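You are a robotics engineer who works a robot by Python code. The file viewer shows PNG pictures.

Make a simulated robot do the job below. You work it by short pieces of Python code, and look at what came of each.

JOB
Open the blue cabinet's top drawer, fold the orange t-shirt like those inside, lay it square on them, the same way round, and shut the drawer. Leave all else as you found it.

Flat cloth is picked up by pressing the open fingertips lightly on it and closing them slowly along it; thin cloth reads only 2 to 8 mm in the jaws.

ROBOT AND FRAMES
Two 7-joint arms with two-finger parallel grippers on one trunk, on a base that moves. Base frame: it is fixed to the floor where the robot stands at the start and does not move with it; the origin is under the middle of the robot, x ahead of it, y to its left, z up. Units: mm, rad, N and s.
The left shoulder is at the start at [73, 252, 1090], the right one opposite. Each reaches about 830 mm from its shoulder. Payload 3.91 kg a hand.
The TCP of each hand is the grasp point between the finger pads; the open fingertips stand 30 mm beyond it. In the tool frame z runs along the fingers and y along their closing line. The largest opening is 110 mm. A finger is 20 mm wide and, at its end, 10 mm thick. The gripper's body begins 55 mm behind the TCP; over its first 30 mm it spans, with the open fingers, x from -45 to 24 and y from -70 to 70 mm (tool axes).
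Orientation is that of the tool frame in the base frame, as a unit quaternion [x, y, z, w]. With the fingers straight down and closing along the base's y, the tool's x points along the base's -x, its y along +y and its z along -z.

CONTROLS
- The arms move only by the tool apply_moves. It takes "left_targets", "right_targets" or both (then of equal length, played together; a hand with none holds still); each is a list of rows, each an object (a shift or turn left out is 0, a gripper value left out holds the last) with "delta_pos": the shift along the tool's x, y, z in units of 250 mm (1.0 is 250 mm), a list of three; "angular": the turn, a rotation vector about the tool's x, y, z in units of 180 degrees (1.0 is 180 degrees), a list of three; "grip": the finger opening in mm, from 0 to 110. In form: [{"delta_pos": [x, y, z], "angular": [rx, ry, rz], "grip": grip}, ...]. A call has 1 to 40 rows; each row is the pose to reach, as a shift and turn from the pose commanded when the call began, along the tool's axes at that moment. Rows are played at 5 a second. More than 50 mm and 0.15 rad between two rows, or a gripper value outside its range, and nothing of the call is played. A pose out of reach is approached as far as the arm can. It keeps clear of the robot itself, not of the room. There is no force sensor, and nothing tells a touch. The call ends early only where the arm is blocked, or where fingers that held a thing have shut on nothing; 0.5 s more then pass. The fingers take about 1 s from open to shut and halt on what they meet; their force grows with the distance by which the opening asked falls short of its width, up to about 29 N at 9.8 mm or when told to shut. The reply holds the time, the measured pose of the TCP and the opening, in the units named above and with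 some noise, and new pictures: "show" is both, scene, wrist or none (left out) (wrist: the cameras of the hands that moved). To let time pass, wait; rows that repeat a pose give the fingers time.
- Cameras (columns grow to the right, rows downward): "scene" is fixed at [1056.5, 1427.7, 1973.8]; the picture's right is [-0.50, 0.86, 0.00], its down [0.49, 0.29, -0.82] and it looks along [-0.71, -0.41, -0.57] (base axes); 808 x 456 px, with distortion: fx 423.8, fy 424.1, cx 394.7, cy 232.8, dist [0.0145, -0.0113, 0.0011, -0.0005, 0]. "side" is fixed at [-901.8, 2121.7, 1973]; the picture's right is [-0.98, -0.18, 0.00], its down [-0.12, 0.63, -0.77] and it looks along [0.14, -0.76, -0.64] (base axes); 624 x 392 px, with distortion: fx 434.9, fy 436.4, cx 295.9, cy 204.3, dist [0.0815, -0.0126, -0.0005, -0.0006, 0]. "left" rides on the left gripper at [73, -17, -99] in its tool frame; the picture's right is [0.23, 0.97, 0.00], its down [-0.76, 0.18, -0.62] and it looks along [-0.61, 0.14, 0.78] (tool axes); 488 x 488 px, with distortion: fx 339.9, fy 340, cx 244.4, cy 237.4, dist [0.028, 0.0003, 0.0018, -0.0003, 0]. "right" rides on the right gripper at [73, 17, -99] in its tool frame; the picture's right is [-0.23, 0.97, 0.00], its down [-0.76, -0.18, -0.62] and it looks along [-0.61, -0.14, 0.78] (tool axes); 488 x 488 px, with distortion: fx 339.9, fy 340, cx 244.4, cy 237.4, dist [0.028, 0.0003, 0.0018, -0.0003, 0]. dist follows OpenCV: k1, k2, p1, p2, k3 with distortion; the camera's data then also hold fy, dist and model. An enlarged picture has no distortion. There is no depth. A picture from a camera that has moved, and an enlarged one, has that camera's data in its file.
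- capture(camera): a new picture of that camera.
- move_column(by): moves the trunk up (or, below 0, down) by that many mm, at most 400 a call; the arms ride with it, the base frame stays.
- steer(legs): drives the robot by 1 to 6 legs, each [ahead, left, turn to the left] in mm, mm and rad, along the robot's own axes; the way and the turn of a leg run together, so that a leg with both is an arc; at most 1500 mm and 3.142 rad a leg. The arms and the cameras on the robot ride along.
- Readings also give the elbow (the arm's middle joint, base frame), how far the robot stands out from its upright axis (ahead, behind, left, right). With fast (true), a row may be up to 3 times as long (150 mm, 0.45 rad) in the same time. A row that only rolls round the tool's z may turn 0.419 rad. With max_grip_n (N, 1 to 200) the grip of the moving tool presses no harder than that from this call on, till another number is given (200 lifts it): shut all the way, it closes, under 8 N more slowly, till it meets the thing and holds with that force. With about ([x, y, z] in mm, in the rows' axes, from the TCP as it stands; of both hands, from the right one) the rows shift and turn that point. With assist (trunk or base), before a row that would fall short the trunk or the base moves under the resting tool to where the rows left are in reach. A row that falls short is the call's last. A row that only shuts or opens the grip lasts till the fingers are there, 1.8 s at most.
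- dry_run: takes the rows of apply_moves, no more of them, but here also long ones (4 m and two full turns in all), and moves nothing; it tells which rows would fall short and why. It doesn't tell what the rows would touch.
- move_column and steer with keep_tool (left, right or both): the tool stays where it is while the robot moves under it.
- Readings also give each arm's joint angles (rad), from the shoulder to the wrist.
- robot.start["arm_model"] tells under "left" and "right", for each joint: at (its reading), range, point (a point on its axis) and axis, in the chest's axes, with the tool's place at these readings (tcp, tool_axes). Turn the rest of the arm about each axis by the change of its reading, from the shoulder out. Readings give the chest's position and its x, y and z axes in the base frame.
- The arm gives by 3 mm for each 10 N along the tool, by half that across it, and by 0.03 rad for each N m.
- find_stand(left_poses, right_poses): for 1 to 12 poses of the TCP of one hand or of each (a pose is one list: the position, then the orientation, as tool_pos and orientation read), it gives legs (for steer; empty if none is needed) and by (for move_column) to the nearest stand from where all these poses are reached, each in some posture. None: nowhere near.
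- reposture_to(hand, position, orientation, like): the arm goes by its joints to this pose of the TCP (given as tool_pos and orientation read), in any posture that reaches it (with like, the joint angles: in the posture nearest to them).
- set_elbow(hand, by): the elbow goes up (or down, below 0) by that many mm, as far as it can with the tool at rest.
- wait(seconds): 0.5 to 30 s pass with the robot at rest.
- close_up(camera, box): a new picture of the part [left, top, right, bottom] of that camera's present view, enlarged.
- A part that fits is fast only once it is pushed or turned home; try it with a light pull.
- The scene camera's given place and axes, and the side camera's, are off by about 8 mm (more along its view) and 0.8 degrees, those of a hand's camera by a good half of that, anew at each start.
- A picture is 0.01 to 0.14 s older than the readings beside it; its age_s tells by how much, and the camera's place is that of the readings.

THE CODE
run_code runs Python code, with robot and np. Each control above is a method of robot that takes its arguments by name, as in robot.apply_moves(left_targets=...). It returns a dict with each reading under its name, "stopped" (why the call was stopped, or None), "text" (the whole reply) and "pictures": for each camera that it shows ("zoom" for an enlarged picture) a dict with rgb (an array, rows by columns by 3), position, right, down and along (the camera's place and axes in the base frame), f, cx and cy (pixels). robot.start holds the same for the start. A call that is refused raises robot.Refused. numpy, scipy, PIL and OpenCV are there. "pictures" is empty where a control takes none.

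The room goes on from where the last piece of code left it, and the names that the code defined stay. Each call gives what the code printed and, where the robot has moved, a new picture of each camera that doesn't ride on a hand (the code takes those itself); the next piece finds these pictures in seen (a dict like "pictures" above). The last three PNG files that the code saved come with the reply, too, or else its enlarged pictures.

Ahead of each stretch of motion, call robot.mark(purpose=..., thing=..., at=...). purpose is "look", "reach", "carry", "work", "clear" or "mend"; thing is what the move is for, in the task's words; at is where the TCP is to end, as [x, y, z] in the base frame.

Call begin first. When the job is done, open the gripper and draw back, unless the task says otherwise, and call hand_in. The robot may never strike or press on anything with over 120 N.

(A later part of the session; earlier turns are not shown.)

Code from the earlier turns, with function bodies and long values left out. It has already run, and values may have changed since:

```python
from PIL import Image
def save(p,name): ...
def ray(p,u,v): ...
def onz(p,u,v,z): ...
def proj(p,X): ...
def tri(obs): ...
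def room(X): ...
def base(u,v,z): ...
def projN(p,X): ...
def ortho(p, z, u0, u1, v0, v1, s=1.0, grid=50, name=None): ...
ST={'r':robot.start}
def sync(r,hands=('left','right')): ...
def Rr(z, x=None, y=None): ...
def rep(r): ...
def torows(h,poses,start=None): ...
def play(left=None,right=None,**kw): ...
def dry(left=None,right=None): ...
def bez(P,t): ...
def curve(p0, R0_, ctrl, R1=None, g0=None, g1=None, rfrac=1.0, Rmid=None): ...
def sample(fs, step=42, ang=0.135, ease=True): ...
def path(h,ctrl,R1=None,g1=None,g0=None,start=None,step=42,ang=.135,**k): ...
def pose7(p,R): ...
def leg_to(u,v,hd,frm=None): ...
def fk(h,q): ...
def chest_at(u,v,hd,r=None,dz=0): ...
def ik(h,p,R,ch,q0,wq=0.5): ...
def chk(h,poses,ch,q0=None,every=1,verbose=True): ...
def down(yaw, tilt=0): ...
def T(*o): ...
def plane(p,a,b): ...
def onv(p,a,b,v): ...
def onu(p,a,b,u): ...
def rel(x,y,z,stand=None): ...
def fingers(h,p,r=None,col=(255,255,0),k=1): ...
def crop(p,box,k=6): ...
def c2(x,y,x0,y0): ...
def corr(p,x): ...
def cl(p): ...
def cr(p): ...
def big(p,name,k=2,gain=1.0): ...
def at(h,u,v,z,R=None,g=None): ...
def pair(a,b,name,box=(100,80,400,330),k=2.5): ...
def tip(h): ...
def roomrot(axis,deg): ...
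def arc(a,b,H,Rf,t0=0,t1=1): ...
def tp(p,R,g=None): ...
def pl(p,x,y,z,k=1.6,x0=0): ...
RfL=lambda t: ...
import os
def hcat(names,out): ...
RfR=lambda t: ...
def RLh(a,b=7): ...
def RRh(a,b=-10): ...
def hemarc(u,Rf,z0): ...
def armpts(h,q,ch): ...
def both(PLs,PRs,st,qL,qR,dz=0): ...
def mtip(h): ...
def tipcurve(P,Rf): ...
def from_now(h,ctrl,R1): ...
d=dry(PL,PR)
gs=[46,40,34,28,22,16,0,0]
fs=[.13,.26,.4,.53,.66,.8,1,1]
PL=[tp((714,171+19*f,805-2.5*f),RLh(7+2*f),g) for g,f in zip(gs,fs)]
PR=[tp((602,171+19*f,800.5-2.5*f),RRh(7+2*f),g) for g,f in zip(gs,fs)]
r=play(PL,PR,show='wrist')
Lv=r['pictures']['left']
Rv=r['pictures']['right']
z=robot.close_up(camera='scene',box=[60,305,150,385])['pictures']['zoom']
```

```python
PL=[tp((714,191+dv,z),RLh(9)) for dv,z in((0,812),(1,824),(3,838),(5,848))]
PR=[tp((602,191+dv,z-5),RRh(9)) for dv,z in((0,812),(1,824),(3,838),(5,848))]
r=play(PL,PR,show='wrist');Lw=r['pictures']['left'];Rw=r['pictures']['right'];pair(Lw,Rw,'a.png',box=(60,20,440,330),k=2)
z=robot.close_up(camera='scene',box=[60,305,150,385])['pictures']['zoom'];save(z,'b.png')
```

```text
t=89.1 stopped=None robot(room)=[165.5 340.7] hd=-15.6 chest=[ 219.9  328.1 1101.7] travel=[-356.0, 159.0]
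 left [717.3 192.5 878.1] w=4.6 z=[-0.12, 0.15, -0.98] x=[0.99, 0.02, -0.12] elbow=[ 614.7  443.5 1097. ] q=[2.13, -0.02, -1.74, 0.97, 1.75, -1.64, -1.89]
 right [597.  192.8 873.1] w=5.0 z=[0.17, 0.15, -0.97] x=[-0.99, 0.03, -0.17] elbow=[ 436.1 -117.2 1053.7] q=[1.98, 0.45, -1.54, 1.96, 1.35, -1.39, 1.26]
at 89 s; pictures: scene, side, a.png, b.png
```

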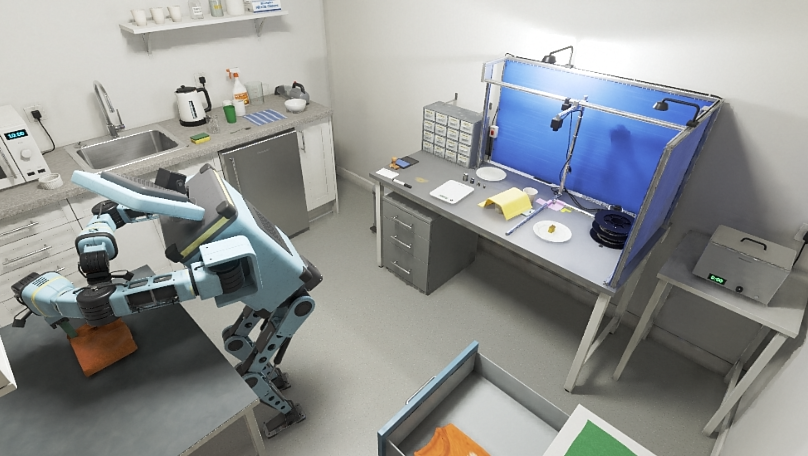

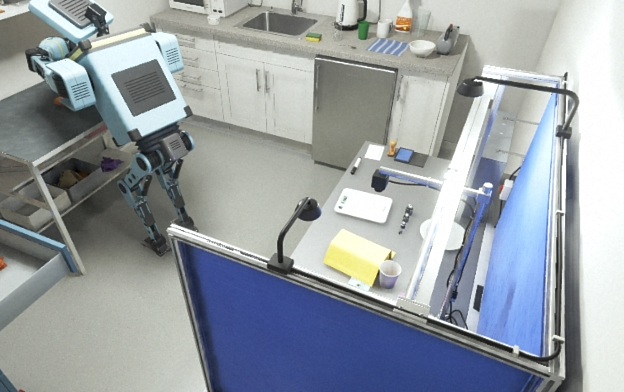

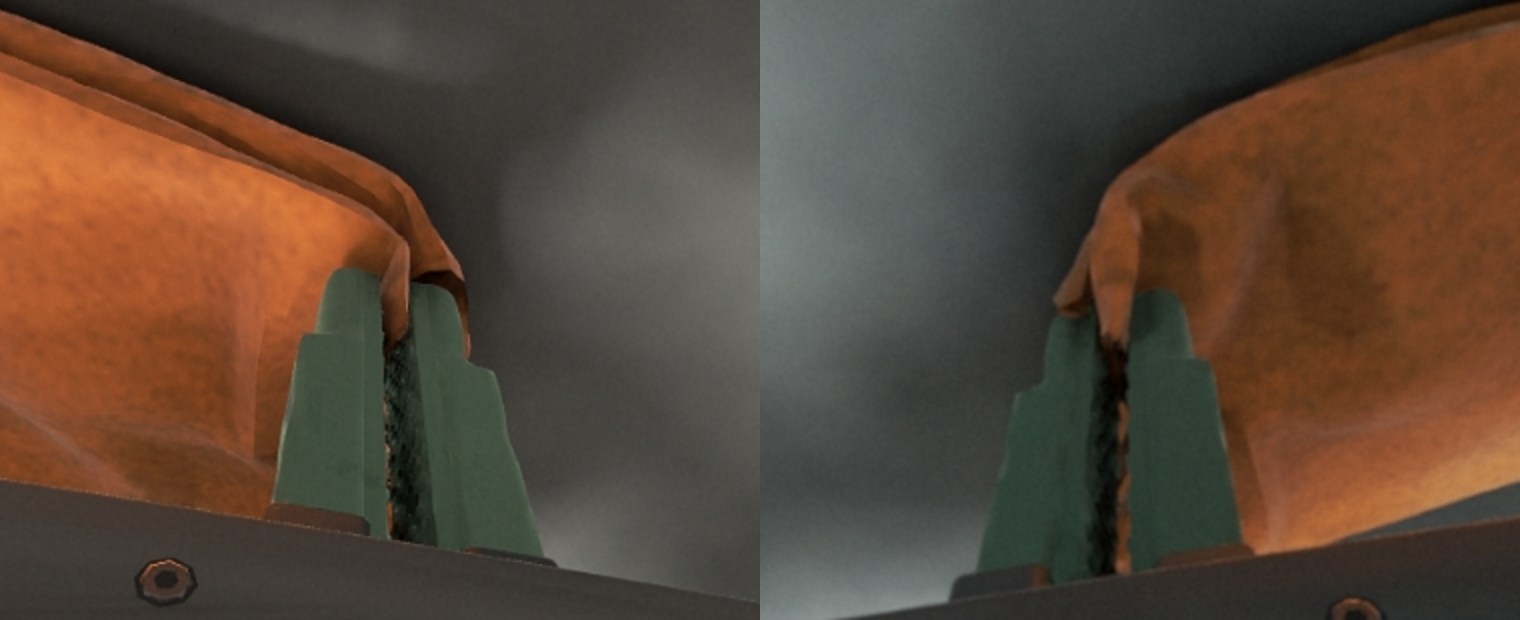

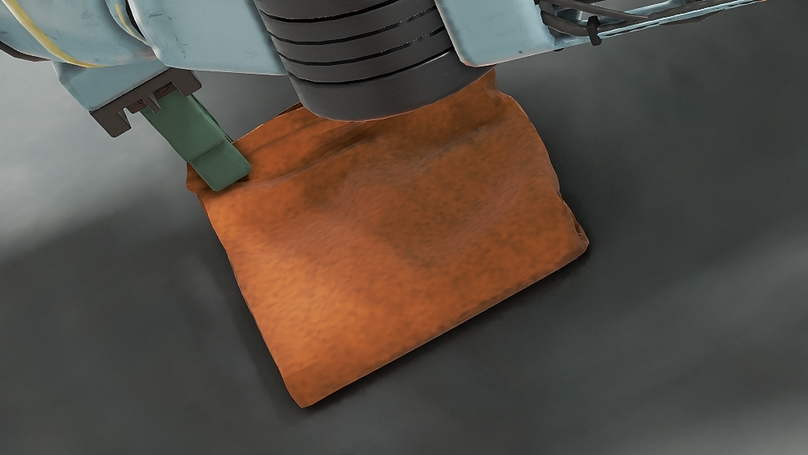

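```python
def pairpose(C,psi,a,half=56,bL=7,bR=-10,dz=5):
    Z=roomrot([0,0,1],psi);e=np.array([np.cos(np.radians(psi)),np.sin(np.radians(psi)),0]);C=np.array(C,float)
    return tp(C+half*e+[0,0,dz/2],Z*RLh(a,bL)),tp(C-half*e-[0,0,dz/2],Z*RRh(a,bR))
st=(165.5,340.7,-15.6)
Cc=rel(450,0,1090,st);print(Cc)
seq=[((658,196,845.5),0,9),((658,260,960),0,5),((650,320,1030),0,0),((630,280,1075),35,-8),(Cc,74.4,-15)]
PP=[pairpose(*s) for s in seq]
qL,qR=both([p[0] for p in PP],[p[1] for p in PP],st,np.array(ST['r']['left_joint angles']),np.array(ST['r']['right_joint angles']))
st2=(117,870,90)
seq=[((117,1320,1090),180,-15),((117,1450,1040),180,-15),((117,1440,970),180,-15),((117,1340,900),180,-12),((117,1280,805),180,-10)]
PP=[pairpose(*s) for s in seq]
both([p[0] for p in PP],[p[1] for p in PP],st2,qL,qR);
```

```text
(np.float64(598.9231550589461), np.float64(219.68608072313043), 1090)
[717.7 191.3 877.4] eL 0 eR 0 gap 146 fore 162 [2.13, -0.02, -1.73, 0.96, 1.76, -1.64, -1.89] [1.98, 0.46, -1.54, 1.97, 1.34, -1.39, 1.26]
[717.7 257.4 992.2] eL 0 eR 0 gap 146 fore 165 [2.31, 0.24, -1.63, 1.27, 1.86, -1.74, -1.83] [2.19, 0.22, -1.42, 1.85, 1.55, -1.59, 1.37]
[ 709.7  320.  1062.3] eL 0 eR 0 gap 146 fore 165 [2.4, 0.45, -1.54, 1.45, 1.94, -1.79, -1.82] [2.35, -0.01, -1.36, 1.65, 1.67, -1.73, 1.41]
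[ 676.5  317.6 1107. ] eL 0 eR 0 gap 146 fore 177 [2.51, 0.57, -1.52, 1.65, 2.0, -1.63, -1.12] [2.38, 0.18, -1.26, 1.78, 1.7, -1.82, 0.74]
[ 607.5  279.2 1121.3] eL 0 eR 0 gap 146 fore 177 [2.69, 0.48, -1.58, 1.9, 1.91, -1.49, -0.14] [2.3, 0.46, -1.14, 1.94, 1.68, -1.8, -0.08]
[  57.3 1312.3 1121.3] eL 0 eR 0 gap 146 fore 177 [2.69, 0.48, -1.58, 1.9, 1.91, -1.49, -0.14] [2.3, 0.46, -1.14, 1.94, 1.68, -1.8, -0.08]
[  57.3 1442.3 1071.3] eL 0 eR 0 gap 146 fore 177 [2.52, 0.37, -1.68, 1.5, 1.78, -1.42, -0.45] [2.21, 0.39, -1.26, 1.54, 1.5, -1.66, -0.44]
[  57.3 1432.3 1001.3] eL 0 eR 0 gap 146 fore 177 [2.44, 0.4, -1.75, 1.64, 1.67, -1.31, -0.36] [2.1, 0.44, -1.32, 1.67, 1.41, -1.57, -0.38]
[  57.3 1333.8  931.6] eL 0 eR 0 gap 146 fore 177 [2.38, 0.48, -1.81, 2.02, 1.55, -1.24, -0.04] [1.97, 0.54, -1.37, 2.05, 1.34, -1.55, -0.11]
[  57.3 1274.8  836.8] eL 0 eR 0 gap 146 fore 177 [2.21, 0.46, -1.92, 2.17, 1.28, -1.18, 0.2] [1.79, 0.57, -1.51, 2.2, 1.12, -1.47, 0.03]
at 89 s; pictures: none, as the robot has not moved
```

```python
from scipy.interpolate import PchipInterpolator
def pairpath(keys,step=28,ang=.11):
    K=np.array([list(k[0])+list(k[1:]) for k in keys],float)
    d=np.r_[0,np.cumsum(np.linalg.norm(np.diff(K[:,:3],axis=0),axis=1)+1.5*abs(np.diff(K[:,3])))];f=PchipInterpolator(d/d[-1],K)
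    def g(i):
        def h(t):
            k=f(t);return pairpose(k[:3],*k[3:])[i]
        return h
    return sample([g(0),g(1)],step,ang)
PL,PR=pairpath([((658,196,845.5),0,9),((655,232,925),0,6),((640,295,1000),3,1),((618,290,1060),30,-7),(Cc,74.4,-15)])
print(len(PL));d=dry(PL,PR)
if 'every row' in d['text']:
    r=play(PL,PR,show='wrist');Lx=r['pictures']['left'];Rx=r['pictures']['right'];pair(Lx,Rx,'a.png',box=(0,0,488,340),k=1.6)
    z=robot.close_up(camera='scene',box=[20,260,180,390])['pictures']['zoom'];save(z,'b.png')
    z2=robot.close_up(camera='side',box=[0,30,130,130])['pictures']['zoom'];save(z2,'c.png')
```

```text
20
DRY: every row is in reach
t=93.6 stopped=None robot(room)=[165.5 340.7] hd=-15.6 chest=[ 220.3  328.3 1101.4] travel=[-356.0, 159.0]
 left [ 608.2  280.4 1120.8] w=4.6 z=[0.22, -0.19, -0.96] x=[0.29, 0.95, -0.12] elbow=[ 592.1  619.6 1253. ] q=[2.65, 0.48, -1.53, 1.9, 1.88, -1.53, -0.13]
 right [ 575.5  164.7 1116. ] w=5.0 z=[0.29, 0.09, -0.95] x=[-0.22, -0.96, -0.16] elbow=[ 414.9 -122.8 1188.8] q=[2.4, 0.48, -1.25, 1.94, 1.74, -1.71, -0.09]
at 95 s; pictures: scene, side, a.png, b.png, c.png
```

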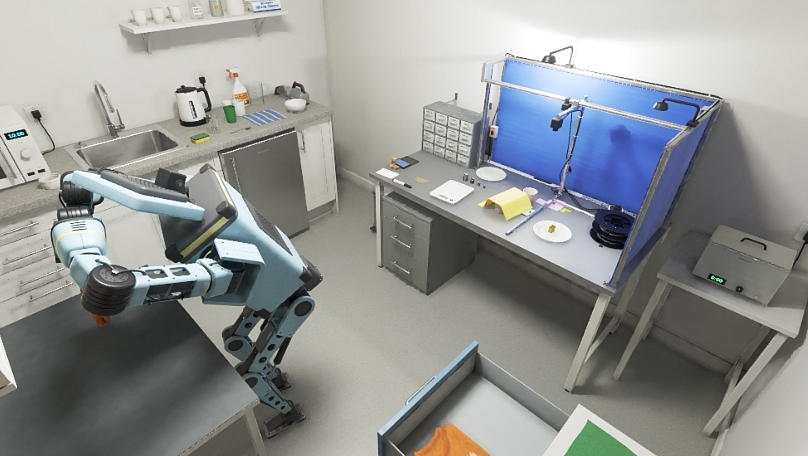

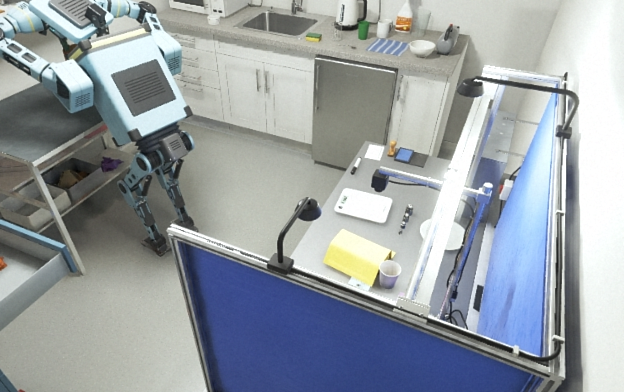

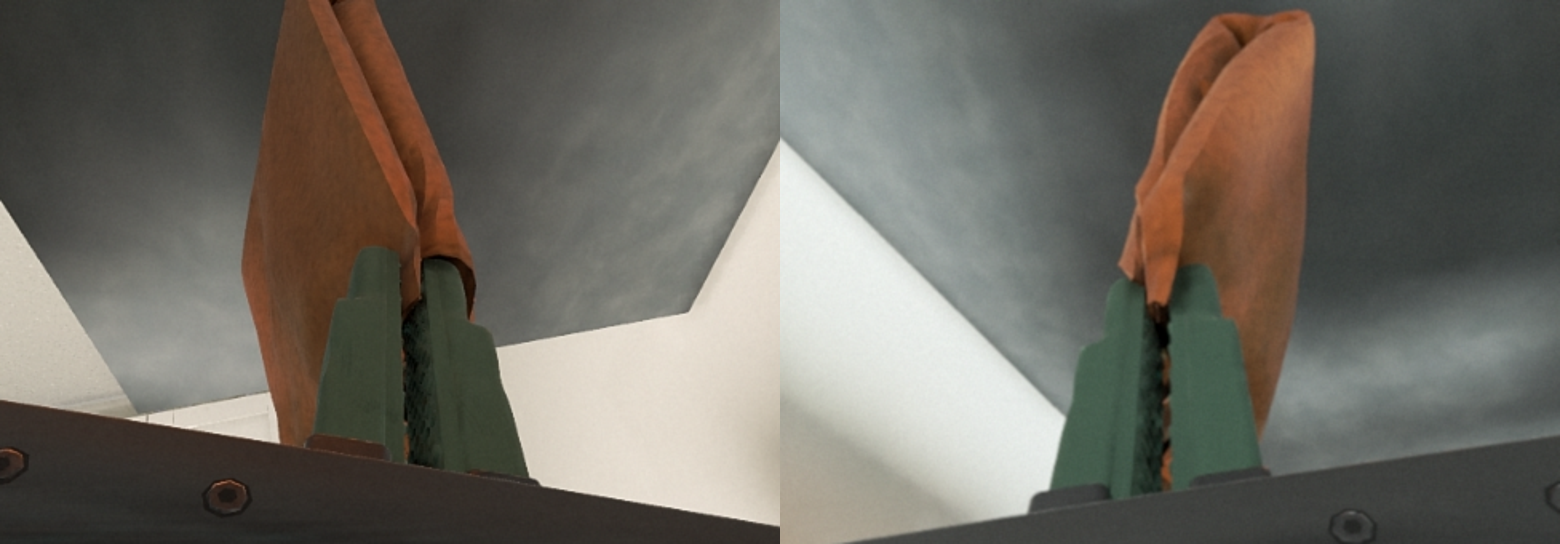

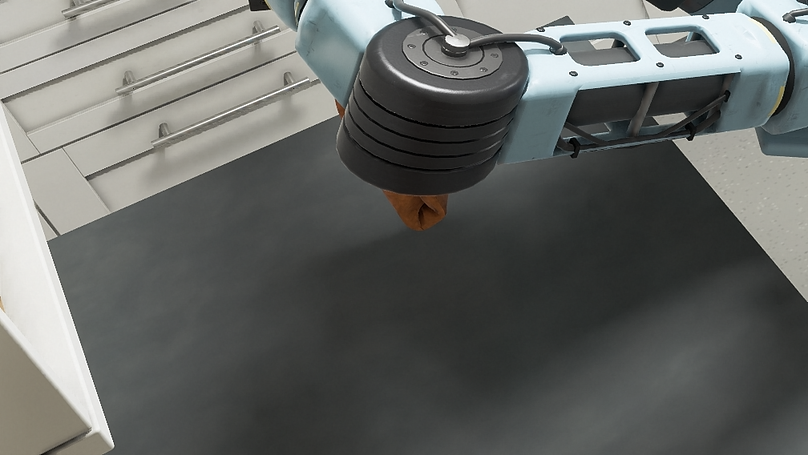

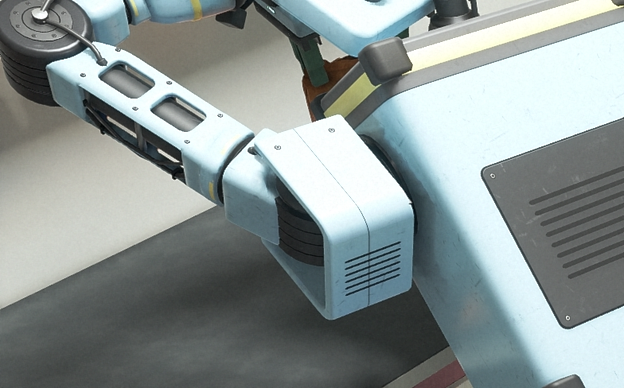

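```python
print(T((cl(Lx),242/1.6,270/1.6),(cr(Rx),(1312-780)/1.6,15/1.6)),mtip('left'),mtip('right'))
print(leg_to(115,480,90))
```

```text
(array([553.9, 165.8, 923.7]), [0.7, 0.7]) [ 614.7  274.8 1092.1] [ 584.3  167.5 1087.4]
[50.90743147639884, 163.6330672452277, 1.84323292675173]
at 95 s; pictures: none, as the robot has not moved
```

```python
l1=leg_to(115,480,90)
r=robot.steer(legs=[l1,[385,0,0]]);sync(r);rep(r);print(mtip('left'),mtip('right'))
Ly=robot.capture(camera='left')['pictures']['left'];Ry=robot.capture(camera='right')['pictures']['right'];pair(Ly,Ry,'a.png',box=(0,0,488,340),k=1.6)
z=robot.close_up(camera='scene',box=[350,330,570,456])['pictures']['zoom'];save(z,'b.png')
z2=robot.close_up(camera='side',box=[0,140,120,300])['pictures']['zoom'];save(z2,'c.png')
```

```text
t=102.2 stopped=None robot(room)=[120.6 864.4] hd=89.9 chest=[ 122.6  921.7 1101.4] travel=[-355.0, 159.0]
 left [  66.  1308.4 1120.8] w=4.6 z=[0.12, 0.26, -0.96] x=[-0.99, 0.03, -0.12] elbow=[-256.5 1203.3 1253.1] q=[2.65, 0.48, -1.53, 1.91, 1.88, -1.53, -0.13]
 right [ 186.7 1308.3 1115.9] w=5.0 z=[-0.17, 0.26, -0.95] x=[0.99, 0.04, -0.16] elbow=[ 505.6 1228.5 1189. ] q=[2.4, 0.49, -1.25, 1.94, 1.74, -1.71, -0.09]
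[  69.8 1316.1 1092. ] [ 181.8 1316.1 1087.3]
at 103 s; pictures: scene, side, a.png, b.png, c.png
```

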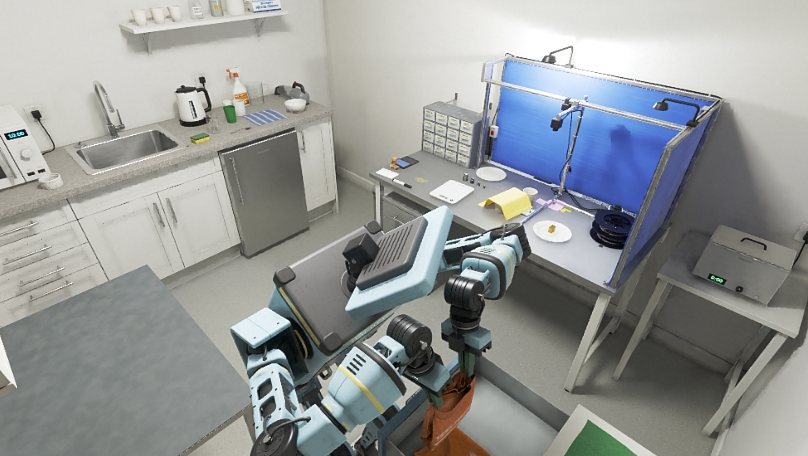

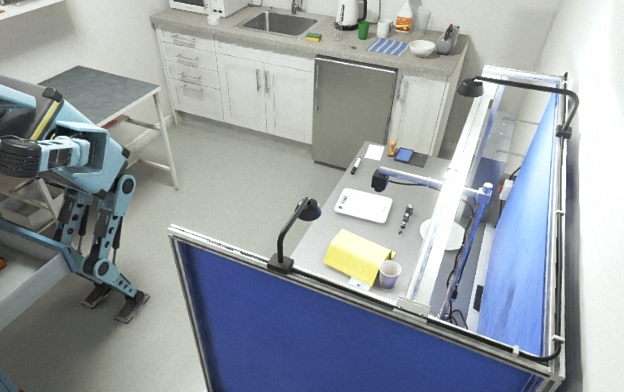

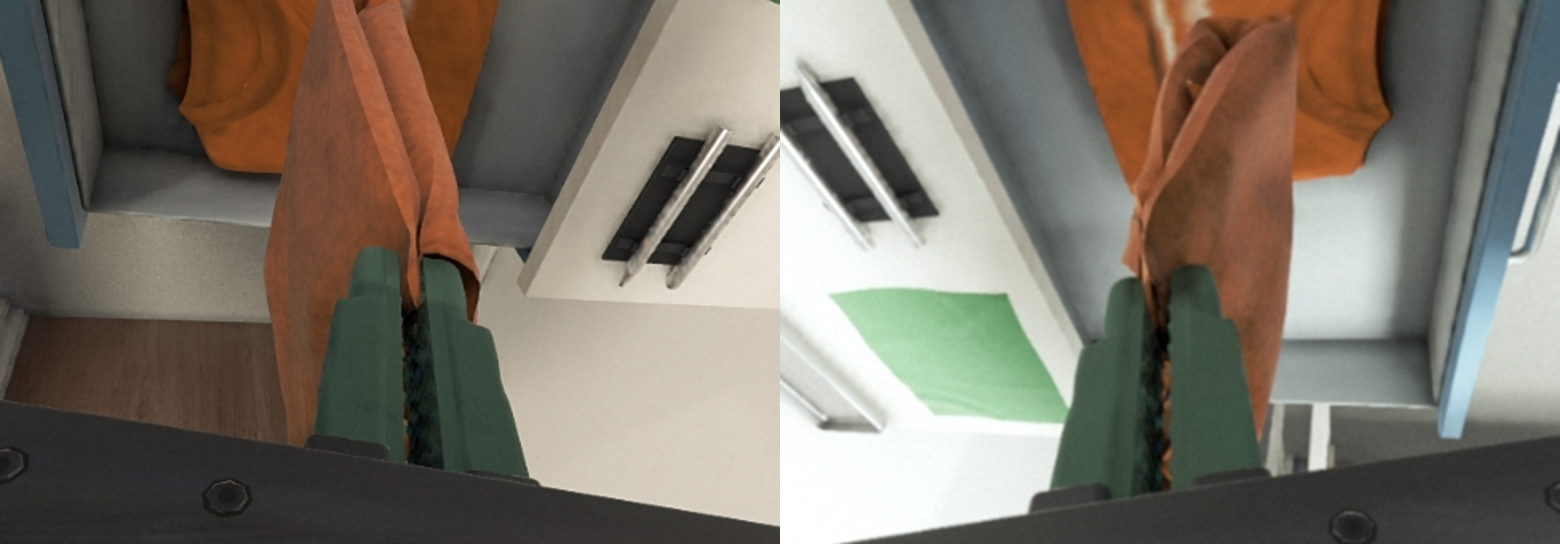

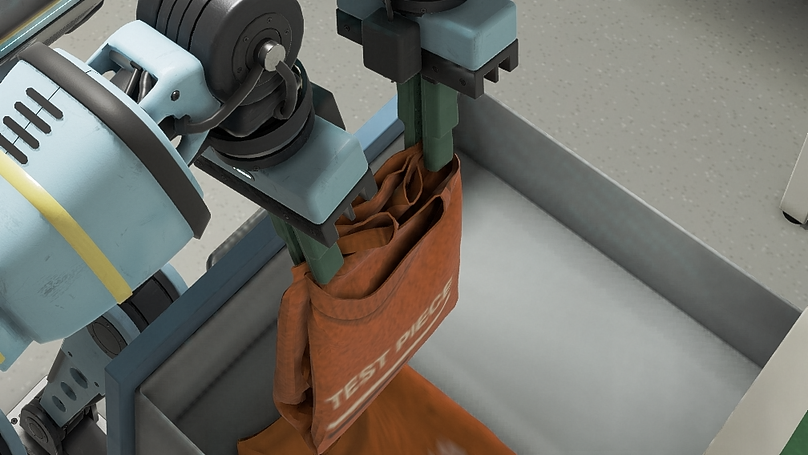

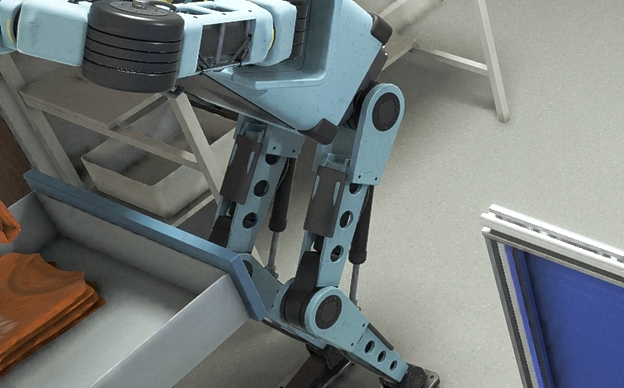

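```python
a=ortho(cl(Ly),784,0,260,1150,1540,s=2,grid=25,name='t1.png');b=ortho(cr(Ry),779,0,260,1150,1540,s=2,grid=25,name='t2.png')
Image.fromarray(np.vstack([np.array(Image.open('t1.png')),np.array(Image.open('t2.png'))])).save('a.png');os.remove('t1.png');os.remove('t2.png')
for zz_ in (775,782,790):
    print(zz_,'L: collar tip R',pl(cl(Ly),180,108,zz_),'shoulder',pl(cl(Ly),215,168,zz_),'fold',pl(cl(Ly),498,0,zz_),pl(cl(Ly),455,150,zz_))
    print('    R: collar tip L',pl(cr(Ry),1392,115,zz_,x0=780),'shoulder',pl(cr(Ry),1360,172,zz_,x0=780),'fold',pl(cr(Ry),1066,0,zz_,x0=780),pl(cr(Ry),1130,188,zz_,x0=780))
print('cab corner',pl(cl(Ly),527,295,890),'drawer front corner',pl(cl(Ly),80,247,866),pl(cl(Ly),50,245,866),pl(cr(Ry),1440,437,861,x0=780),pl(cr(Ry),1460,437,861,x0=780))
print('packet',T((cl(Ly),264/1.6,265/1.6),(cr(Ry),(1295-780)/1.6,18/1.6)))
```

```text
775 L: collar tip R [ 162.8 1251.5  775. ] shoulder [ 205.  1274.9  775. ] fold [  58.9 1466.2  775. ] [ 166.4 1469.4  775. ]
    R: collar tip L [  72.3 1247.2  775. ] shoulder [  30.5 1267.4  775. ] fold [ 180.1 1465.2  775. ] [  36.  1461.1  775. ]
782 L: collar tip R [ 159.9 1251.8  782. ] shoulder [ 201.4 1274.8  782. ] fold [  57.7 1462.9  782. ] [ 163.4 1466.1  782. ]
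    R: collar tip L [  75.6 1247.6  782. ] shoulder [  34.6 1267.5  782. ] fold [ 181.7 1462.   782. ] [  40.  1457.9  782. ]
790 L: collar tip R [ 156.6 1252.   790. ] shoulder [ 197.3 1274.6  790. ] fold [  56.3 1459.1  790. ] [ 160.  1462.3  790. ]
    R: collar tip L [  79.5 1248.1  790. ] shoulder [  39.2 1267.5  790. ] fold [ 183.5 1458.3  790. ] [  44.5 1454.3  790. ]
cab corner [ 228.3 1517.7  890. ] drawer front corner [ 222.4 1189.9  866. ] [ 222.2 1173.2  866. ] [-203.6 1188.5  861. ] [-201.9 1171.8  861. ]
packet (array([ 189.1, 1298.7,  921. ]), [1.2, 1.2])
at 103 s; pictures: a.png
```

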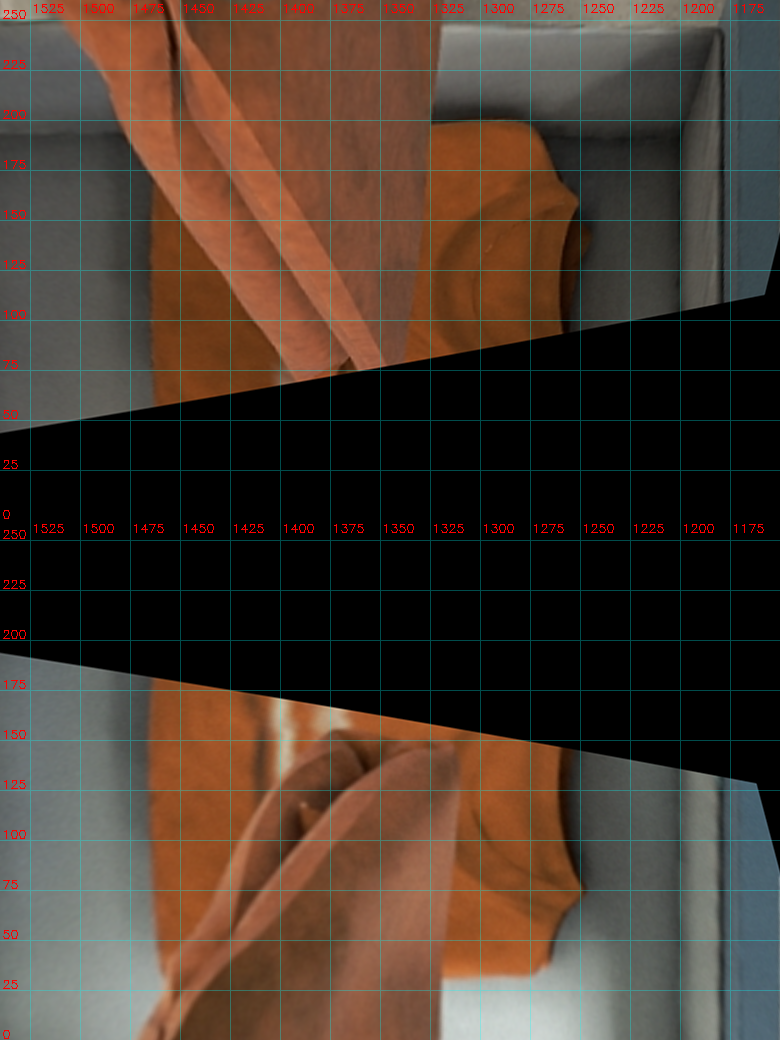

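```python
C0=(tip('left')+tip('right'))/2;e=tip('left')-tip('right');psi0=np.degrees(np.arctan2(e[1],e[0]))%360;print(C0,psi0,e)
PL,PR=pairpath([(C0,psi0,-15),((121,1410,1055),180,-15),((119,1462,1012),180,-15),((119,1468,990),180,-15)],step=22)
d=dry(PL,PR)
if 'every row' in d['text']:
    r=play(PL,PR,show='none')
    Lz=robot.capture(camera='left')['pictures']['left'];Rz=robot.capture(camera='right')['pictures']['right'];pair(Lz,Rz,'a.png',box=(0,0,488,340),k=1.6)
    z=robot.close_up(camera='scene',box=[400,370,560,456])['pictures']['zoom'];save(z,'b.png')
    a=ortho(cl(Lz),788,0,260,1230,1560,s=2,grid=25,name='t1.png');b=ortho(cr(Rz),783,0,260,1230,1560,s=2,grid=25,name='t2.png');hcat(['t1.png','t2.png'],'c.png')
```

```text
[ 125.8 1316.1 1089.7] 179.99337068946832 [-112.     0.     4.7]
DRY: every row is in reach
t=108.3 stopped=None robot(room)=[120.5 864.7] hd=89.9 chest=[ 122.7  921.4 1102.8] travel=[-355.0, 159.0]
 left [  60.1 1459.7 1021.1] w=4.6 z=[0.12, 0.26, -0.96] x=[-0.99, 0.03, -0.11] elbow=[-223.8 1247.9 1181. ] q=[2.39, 0.38, -1.66, 1.49, 1.66, -1.39, -0.47]
 right [ 180.1 1460.1 1015.5] w=5.0 z=[-0.18, 0.26, -0.95] x=[0.98, 0.05, -0.17] elbow=[ 470.7 1255.5 1126.2] q=[2.19, 0.38, -1.38, 1.49, 1.48, -1.52, -0.48]
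at 109 s; pictures: scene, side, a.png, b.png, c.png
```

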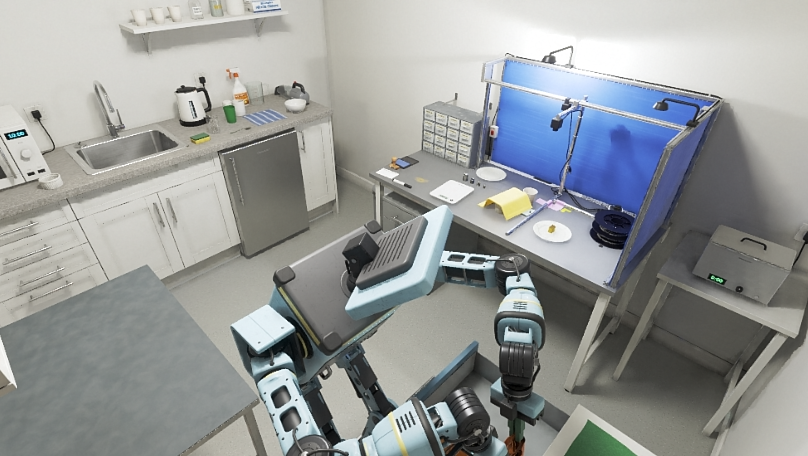

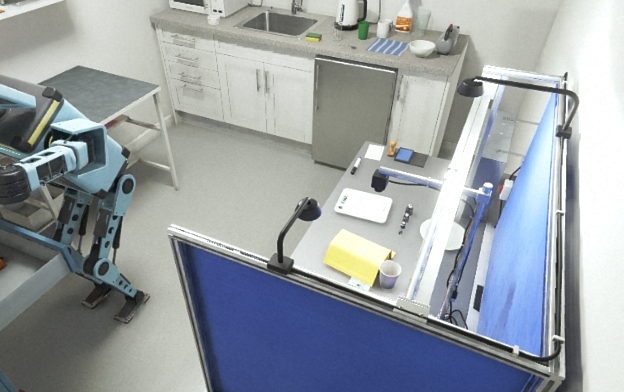

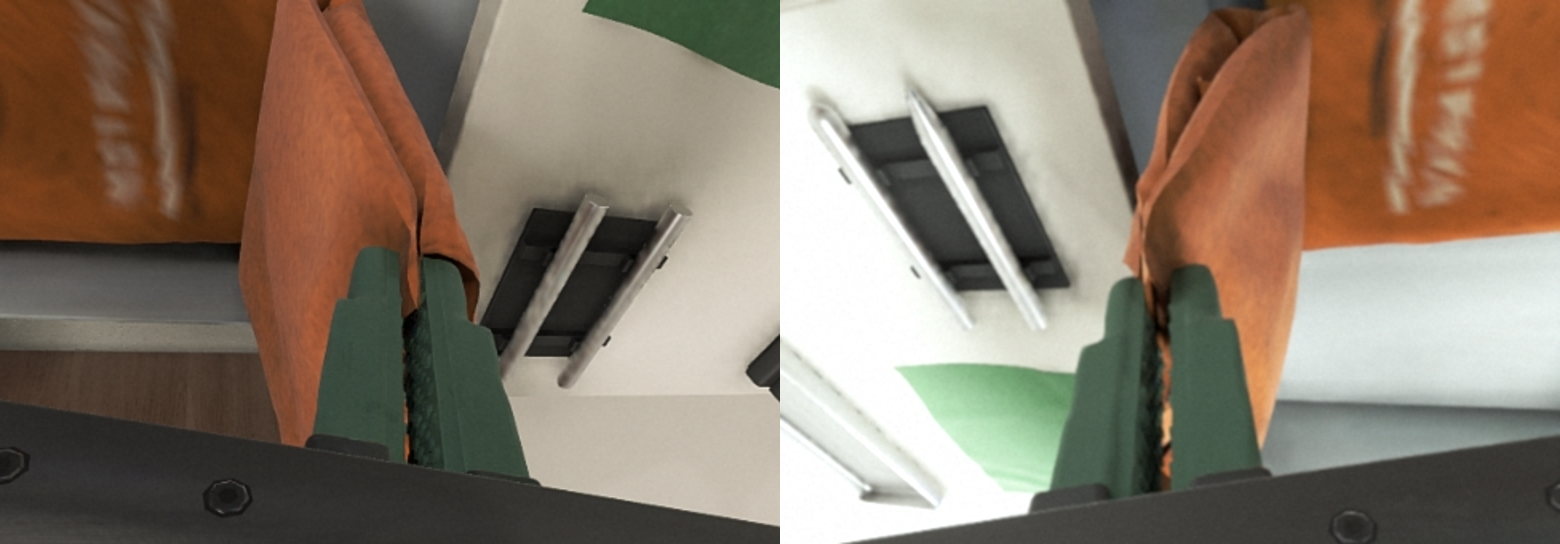

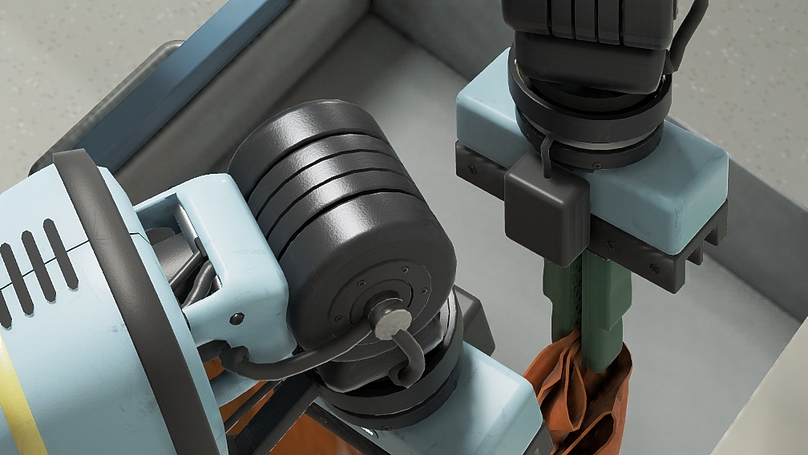

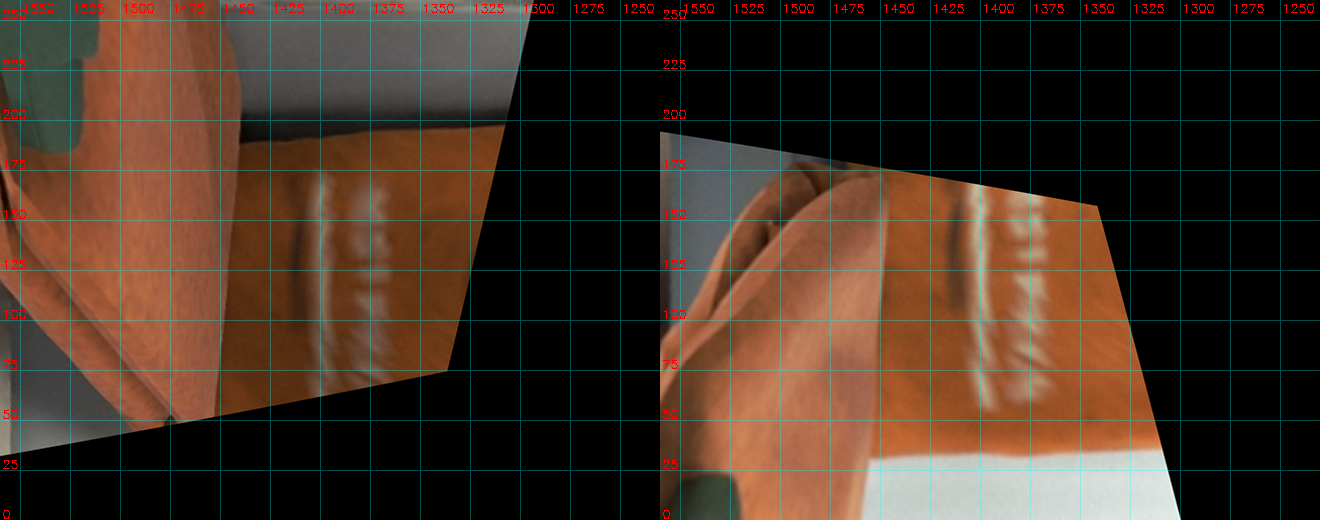

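```python
PL,PR=pairpath([((119,1468,990),180,-15),((119,1461,970),180,-15),((119,1436,950),180,-15),((119,1385,913),180,-15),((119,1345,880),180,-14)],step=14)
d=dry(PL,PR)
if 'every row' in d['text']:
    r=play(PL,PR,show='none')
    LA=robot.capture(camera='left')['pictures']['left'];RA=robot.capture(camera='right')['pictures']['right'];pair(LA,RA,'a.png',box=(0,0,488,340),k=1.6)
    z=robot.close_up(camera='scene',box=[400,370,560,456])['pictures']['zoom'];save(z,'b.png')
    a=ortho(cl(LA),800,0,260,1230,1560,s=2,grid=25,name='t1.png');b=ortho(cr(RA),795,0,260,1230,1560,s=2,grid=25,name='t2.png');hcat(['t1.png','t2.png'],'c.png')
```

```text
DRY: every row is in reach
t=111.6 stopped=None robot(room)=[120.5 864.7] hd=89.9 chest=[ 122.7  921.6 1101.6] travel=[-355.0, 159.0]
 left [  59.4 1337.8  911.8] w=4.6 z=[0.12, 0.24, -0.96] x=[-0.99, 0.03, -0.12] elbow=[-263.4 1240.7 1144.8] q=[2.3, 0.51, -1.78, 2.03, 1.44, -1.26, -0.03]
 right [ 180.5 1337.5  905.8] w=5.0 z=[-0.18, 0.24, -0.95] x=[0.98, 0.04, -0.17] elbow=[ 518.6 1239.  1072.1] q=[2.03, 0.53, -1.51, 2.03, 1.3, -1.43, -0.08]
at 112 s; pictures: scene, side, a.png, b.png, c.png
```

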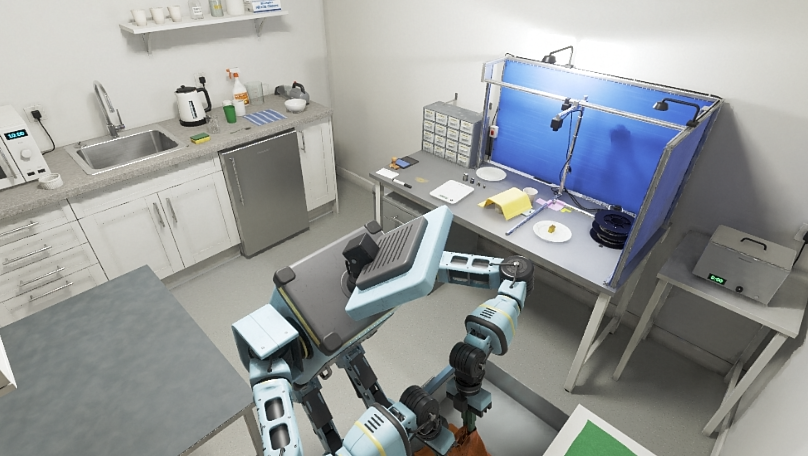

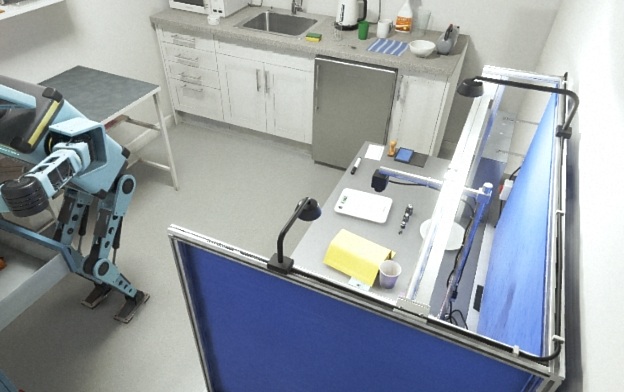

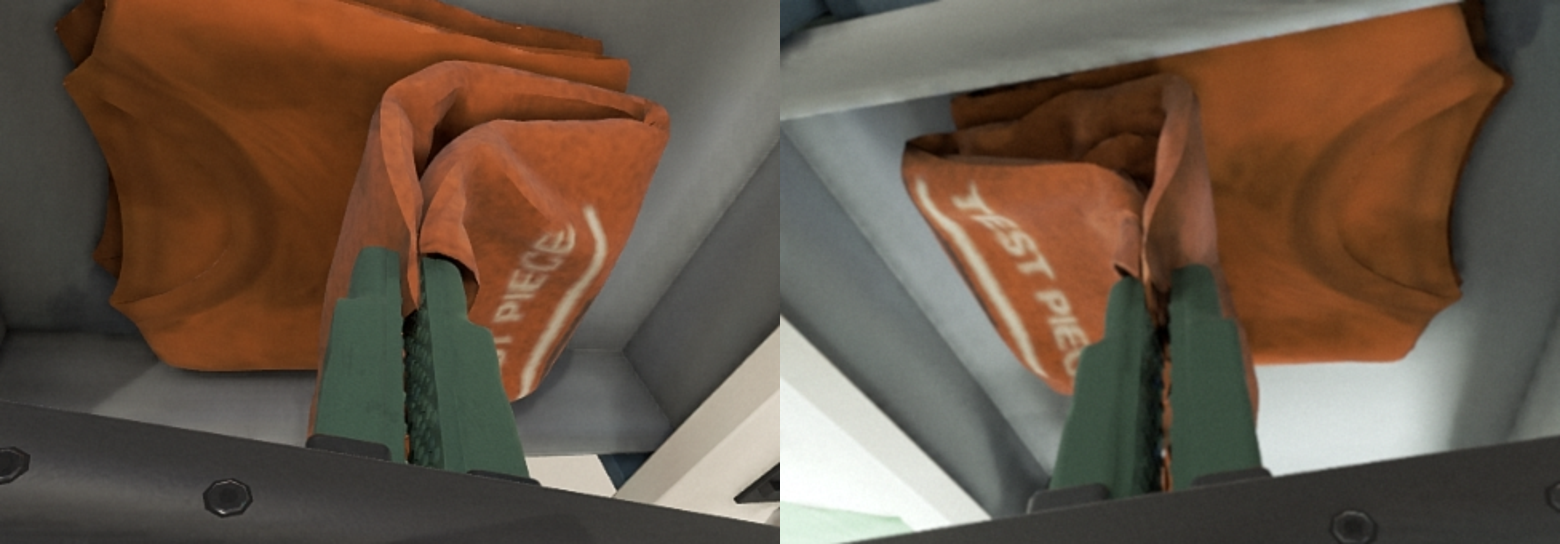

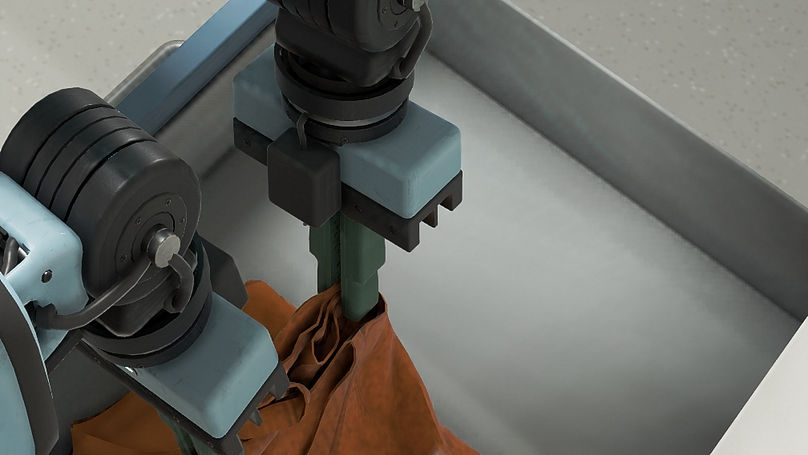

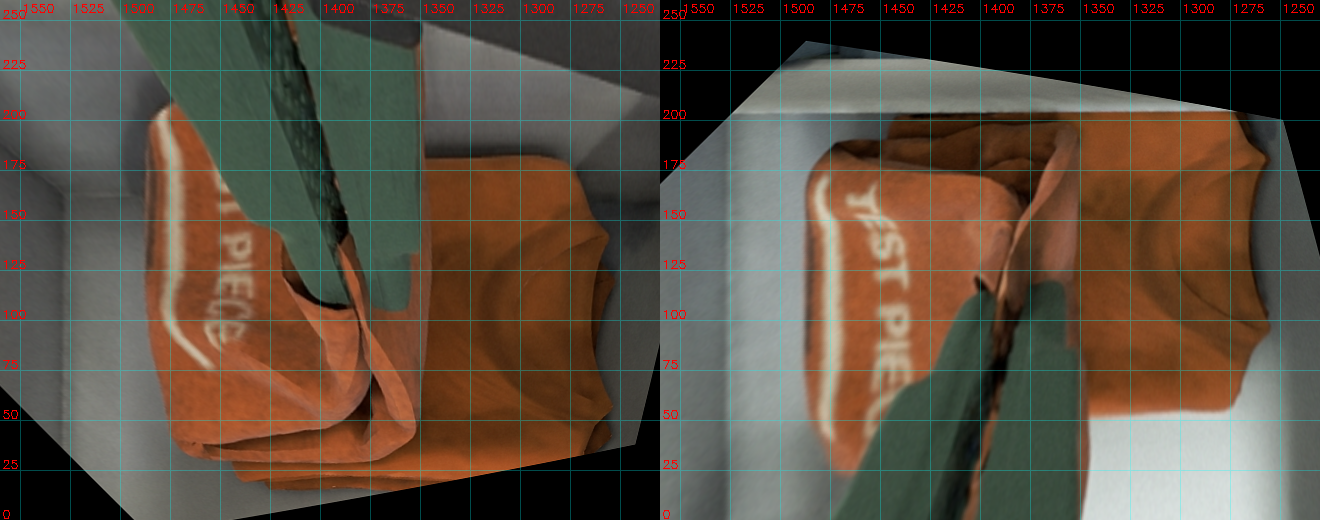

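```python
PL,PR=pairpath([((119,1345,880),180,-14),((119,1312,850),180,-12),((119,1290,822),180,-10)],step=12)
d=dry(PL,PR)
if 'every row' in d['text']:
    r=play(PL,PR,show='none')
    LB=robot.capture(camera='left')['pictures']['left'];RB=robot.capture(camera='right')['pictures']['right'];pair(LB,RB,'a.png',box=(0,0,488,340),k=1.6)
    z=robot.close_up(camera='side',box=[0,215,70,295])['pictures']['zoom'];save(z,'b.png')
    a=ortho(cl(LB),800,0,260,1210,1540,s=2,grid=25,name='t1.png');b=ortho(cr(RB),795,0,260,1210,1540,s=2,grid=25,name='t2.png');hcat(['t1.png','t2.png'],'c.png')
```

```text
DRY: every row is in reach
t=113.6 stopped=None robot(room)=[120.5 864.7] hd=89.9 chest=[ 122.5  921.4 1102.5] travel=[-355.0, 159.0]
 left [  59.2 1285.   853.8] w=4.6 z=[0.12, 0.18, -0.98] x=[-0.99, 0.02, -0.12] elbow=[-262.6 1245.  1118.1] q=[2.21, 0.5, -1.87, 2.15, 1.32, -1.21, 0.13]
 right [ 179.8 1284.8  849. ] w=5.0 z=[-0.18, 0.17, -0.97] x=[0.98, 0.03, -0.17] elbow=[ 521.1 1233.7 1038.1] q=[1.92, 0.54, -1.58, 2.15, 1.21, -1.4, 0.03]
at 114 s; pictures: scene, side, a.png, b.png, c.png
```

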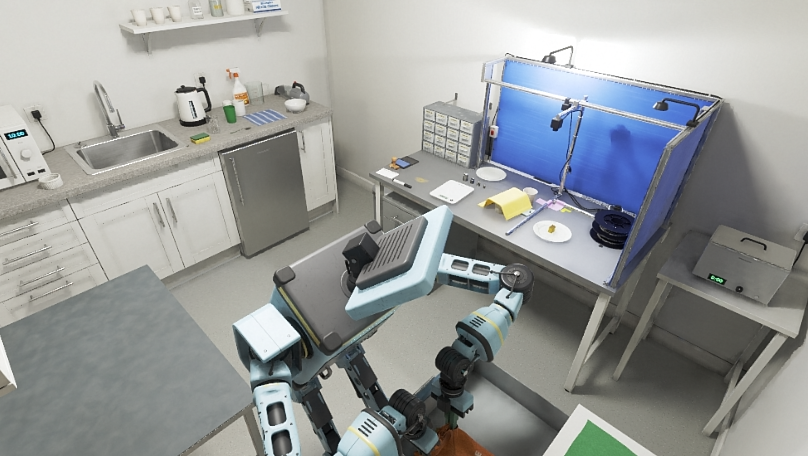

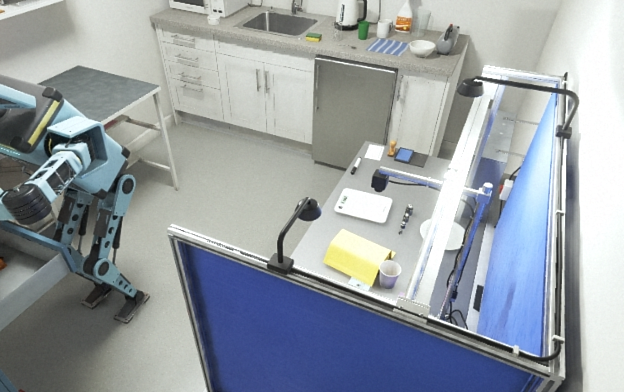

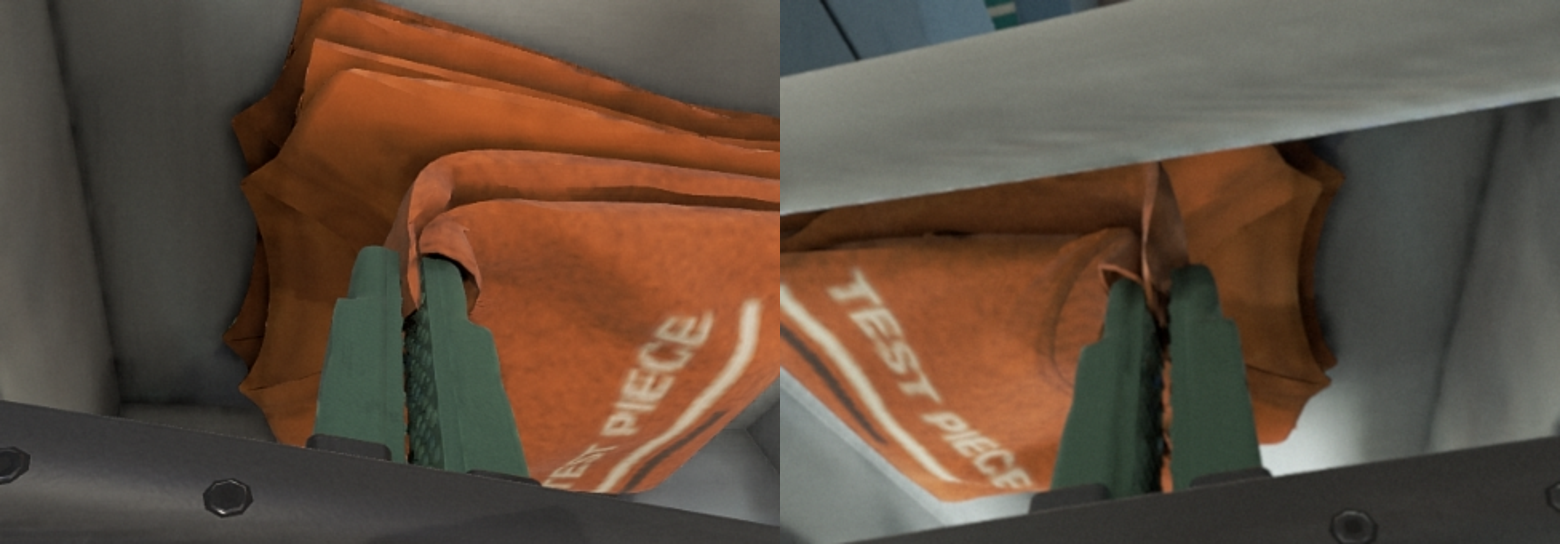

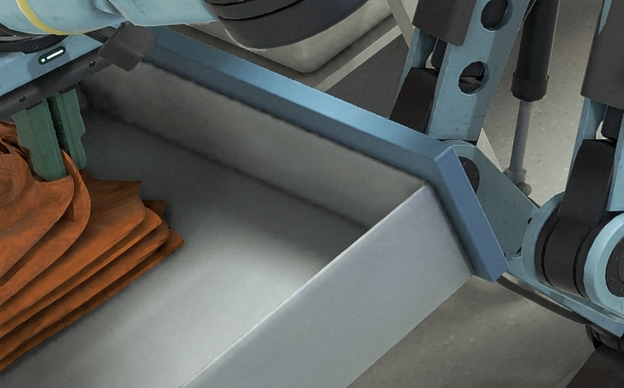

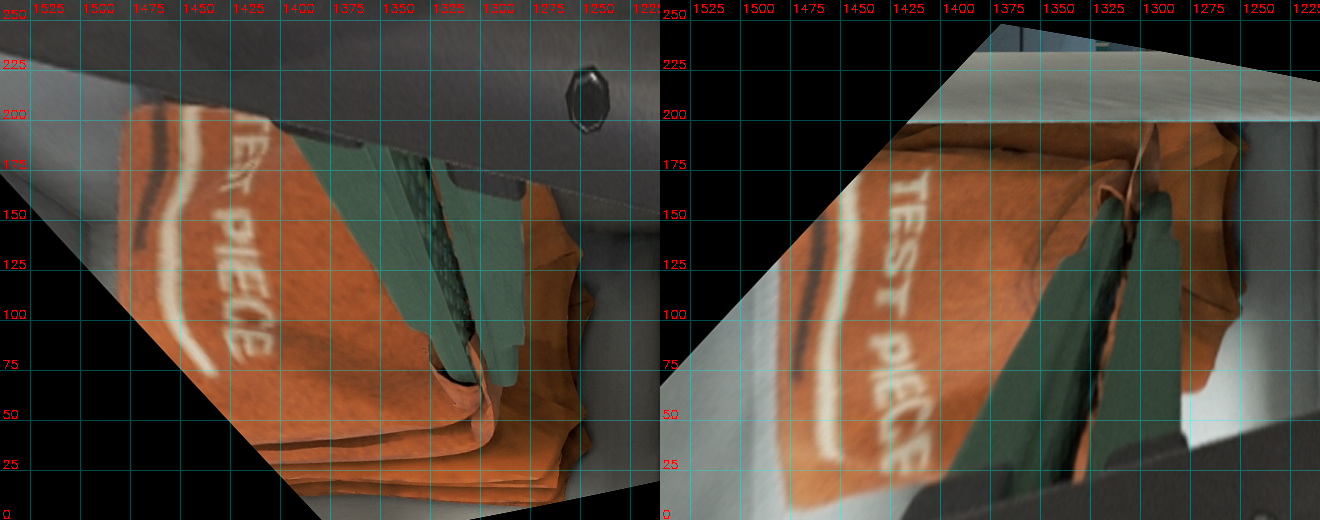

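```python
print('white line left end',T((cl(LB),755/1.6,301/1.6),(cr(RB),(950-780)/1.6,478/1.6)))
print('P of PIECE',T((cl(LB),622/1.6,430/1.6),(cr(RB),(935-780)/1.6,417/1.6)))
print('dark line left end',T((cl(LB),721/1.6,413/1.6),(cr(RB),(886-780)/1.6,442/1.6)))
for zz_ in(795,805,812): print(zz_,pl(cl(LB),740,418,zz_),pl(cl(LB),668,478,zz_),pl(cr(RB),800,385,zz_,x0=780),pl(cr(RB),938,498,zz_,x0=780))
print('stack collar tips',T((cl(LB),240/1.6,183/1.6),(cr(RB),(1332-780)/1.6,382/1.6)),T((cl(LB),238/1.6,387/1.6),(cr(RB),(1322-780)/1.6,190/1.6)))
```

```text
white line left end (array([  66.2, 1424.2,  811.7]), [2.8, 2.8])
P of PIECE (array([ 124. , 1396.2,  821.7]), [1.3, 1.3])
dark line left end (array([ 108.3, 1429.6,  823.2]), [2.6, 2.6])
795 [ 145.9 1493.5  795. ] [ 200.9 1488.5  795. ] [ 117.3 1481.8  795. ] [   9.5 1476.   795. ]
805 [ 134.4 1476.7  805. ] [ 185.5 1472.   805. ] [ 128.5 1465.   805. ] [  28.7 1459.6  805. ]
812 [ 126.3 1464.8  812. ] [ 174.8 1460.4  812. ] [ 136.3 1453.2  812. ] [  42.2 1448.1  812. ]
stack collar tips (array([  70.6, 1246.7,  767.1]), [0.4, 0.4]) (array([ 167.9, 1249.4,  768.6]), [1.0, 1.0])
at 114 s; pictures: none, as the robot has not moved
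```

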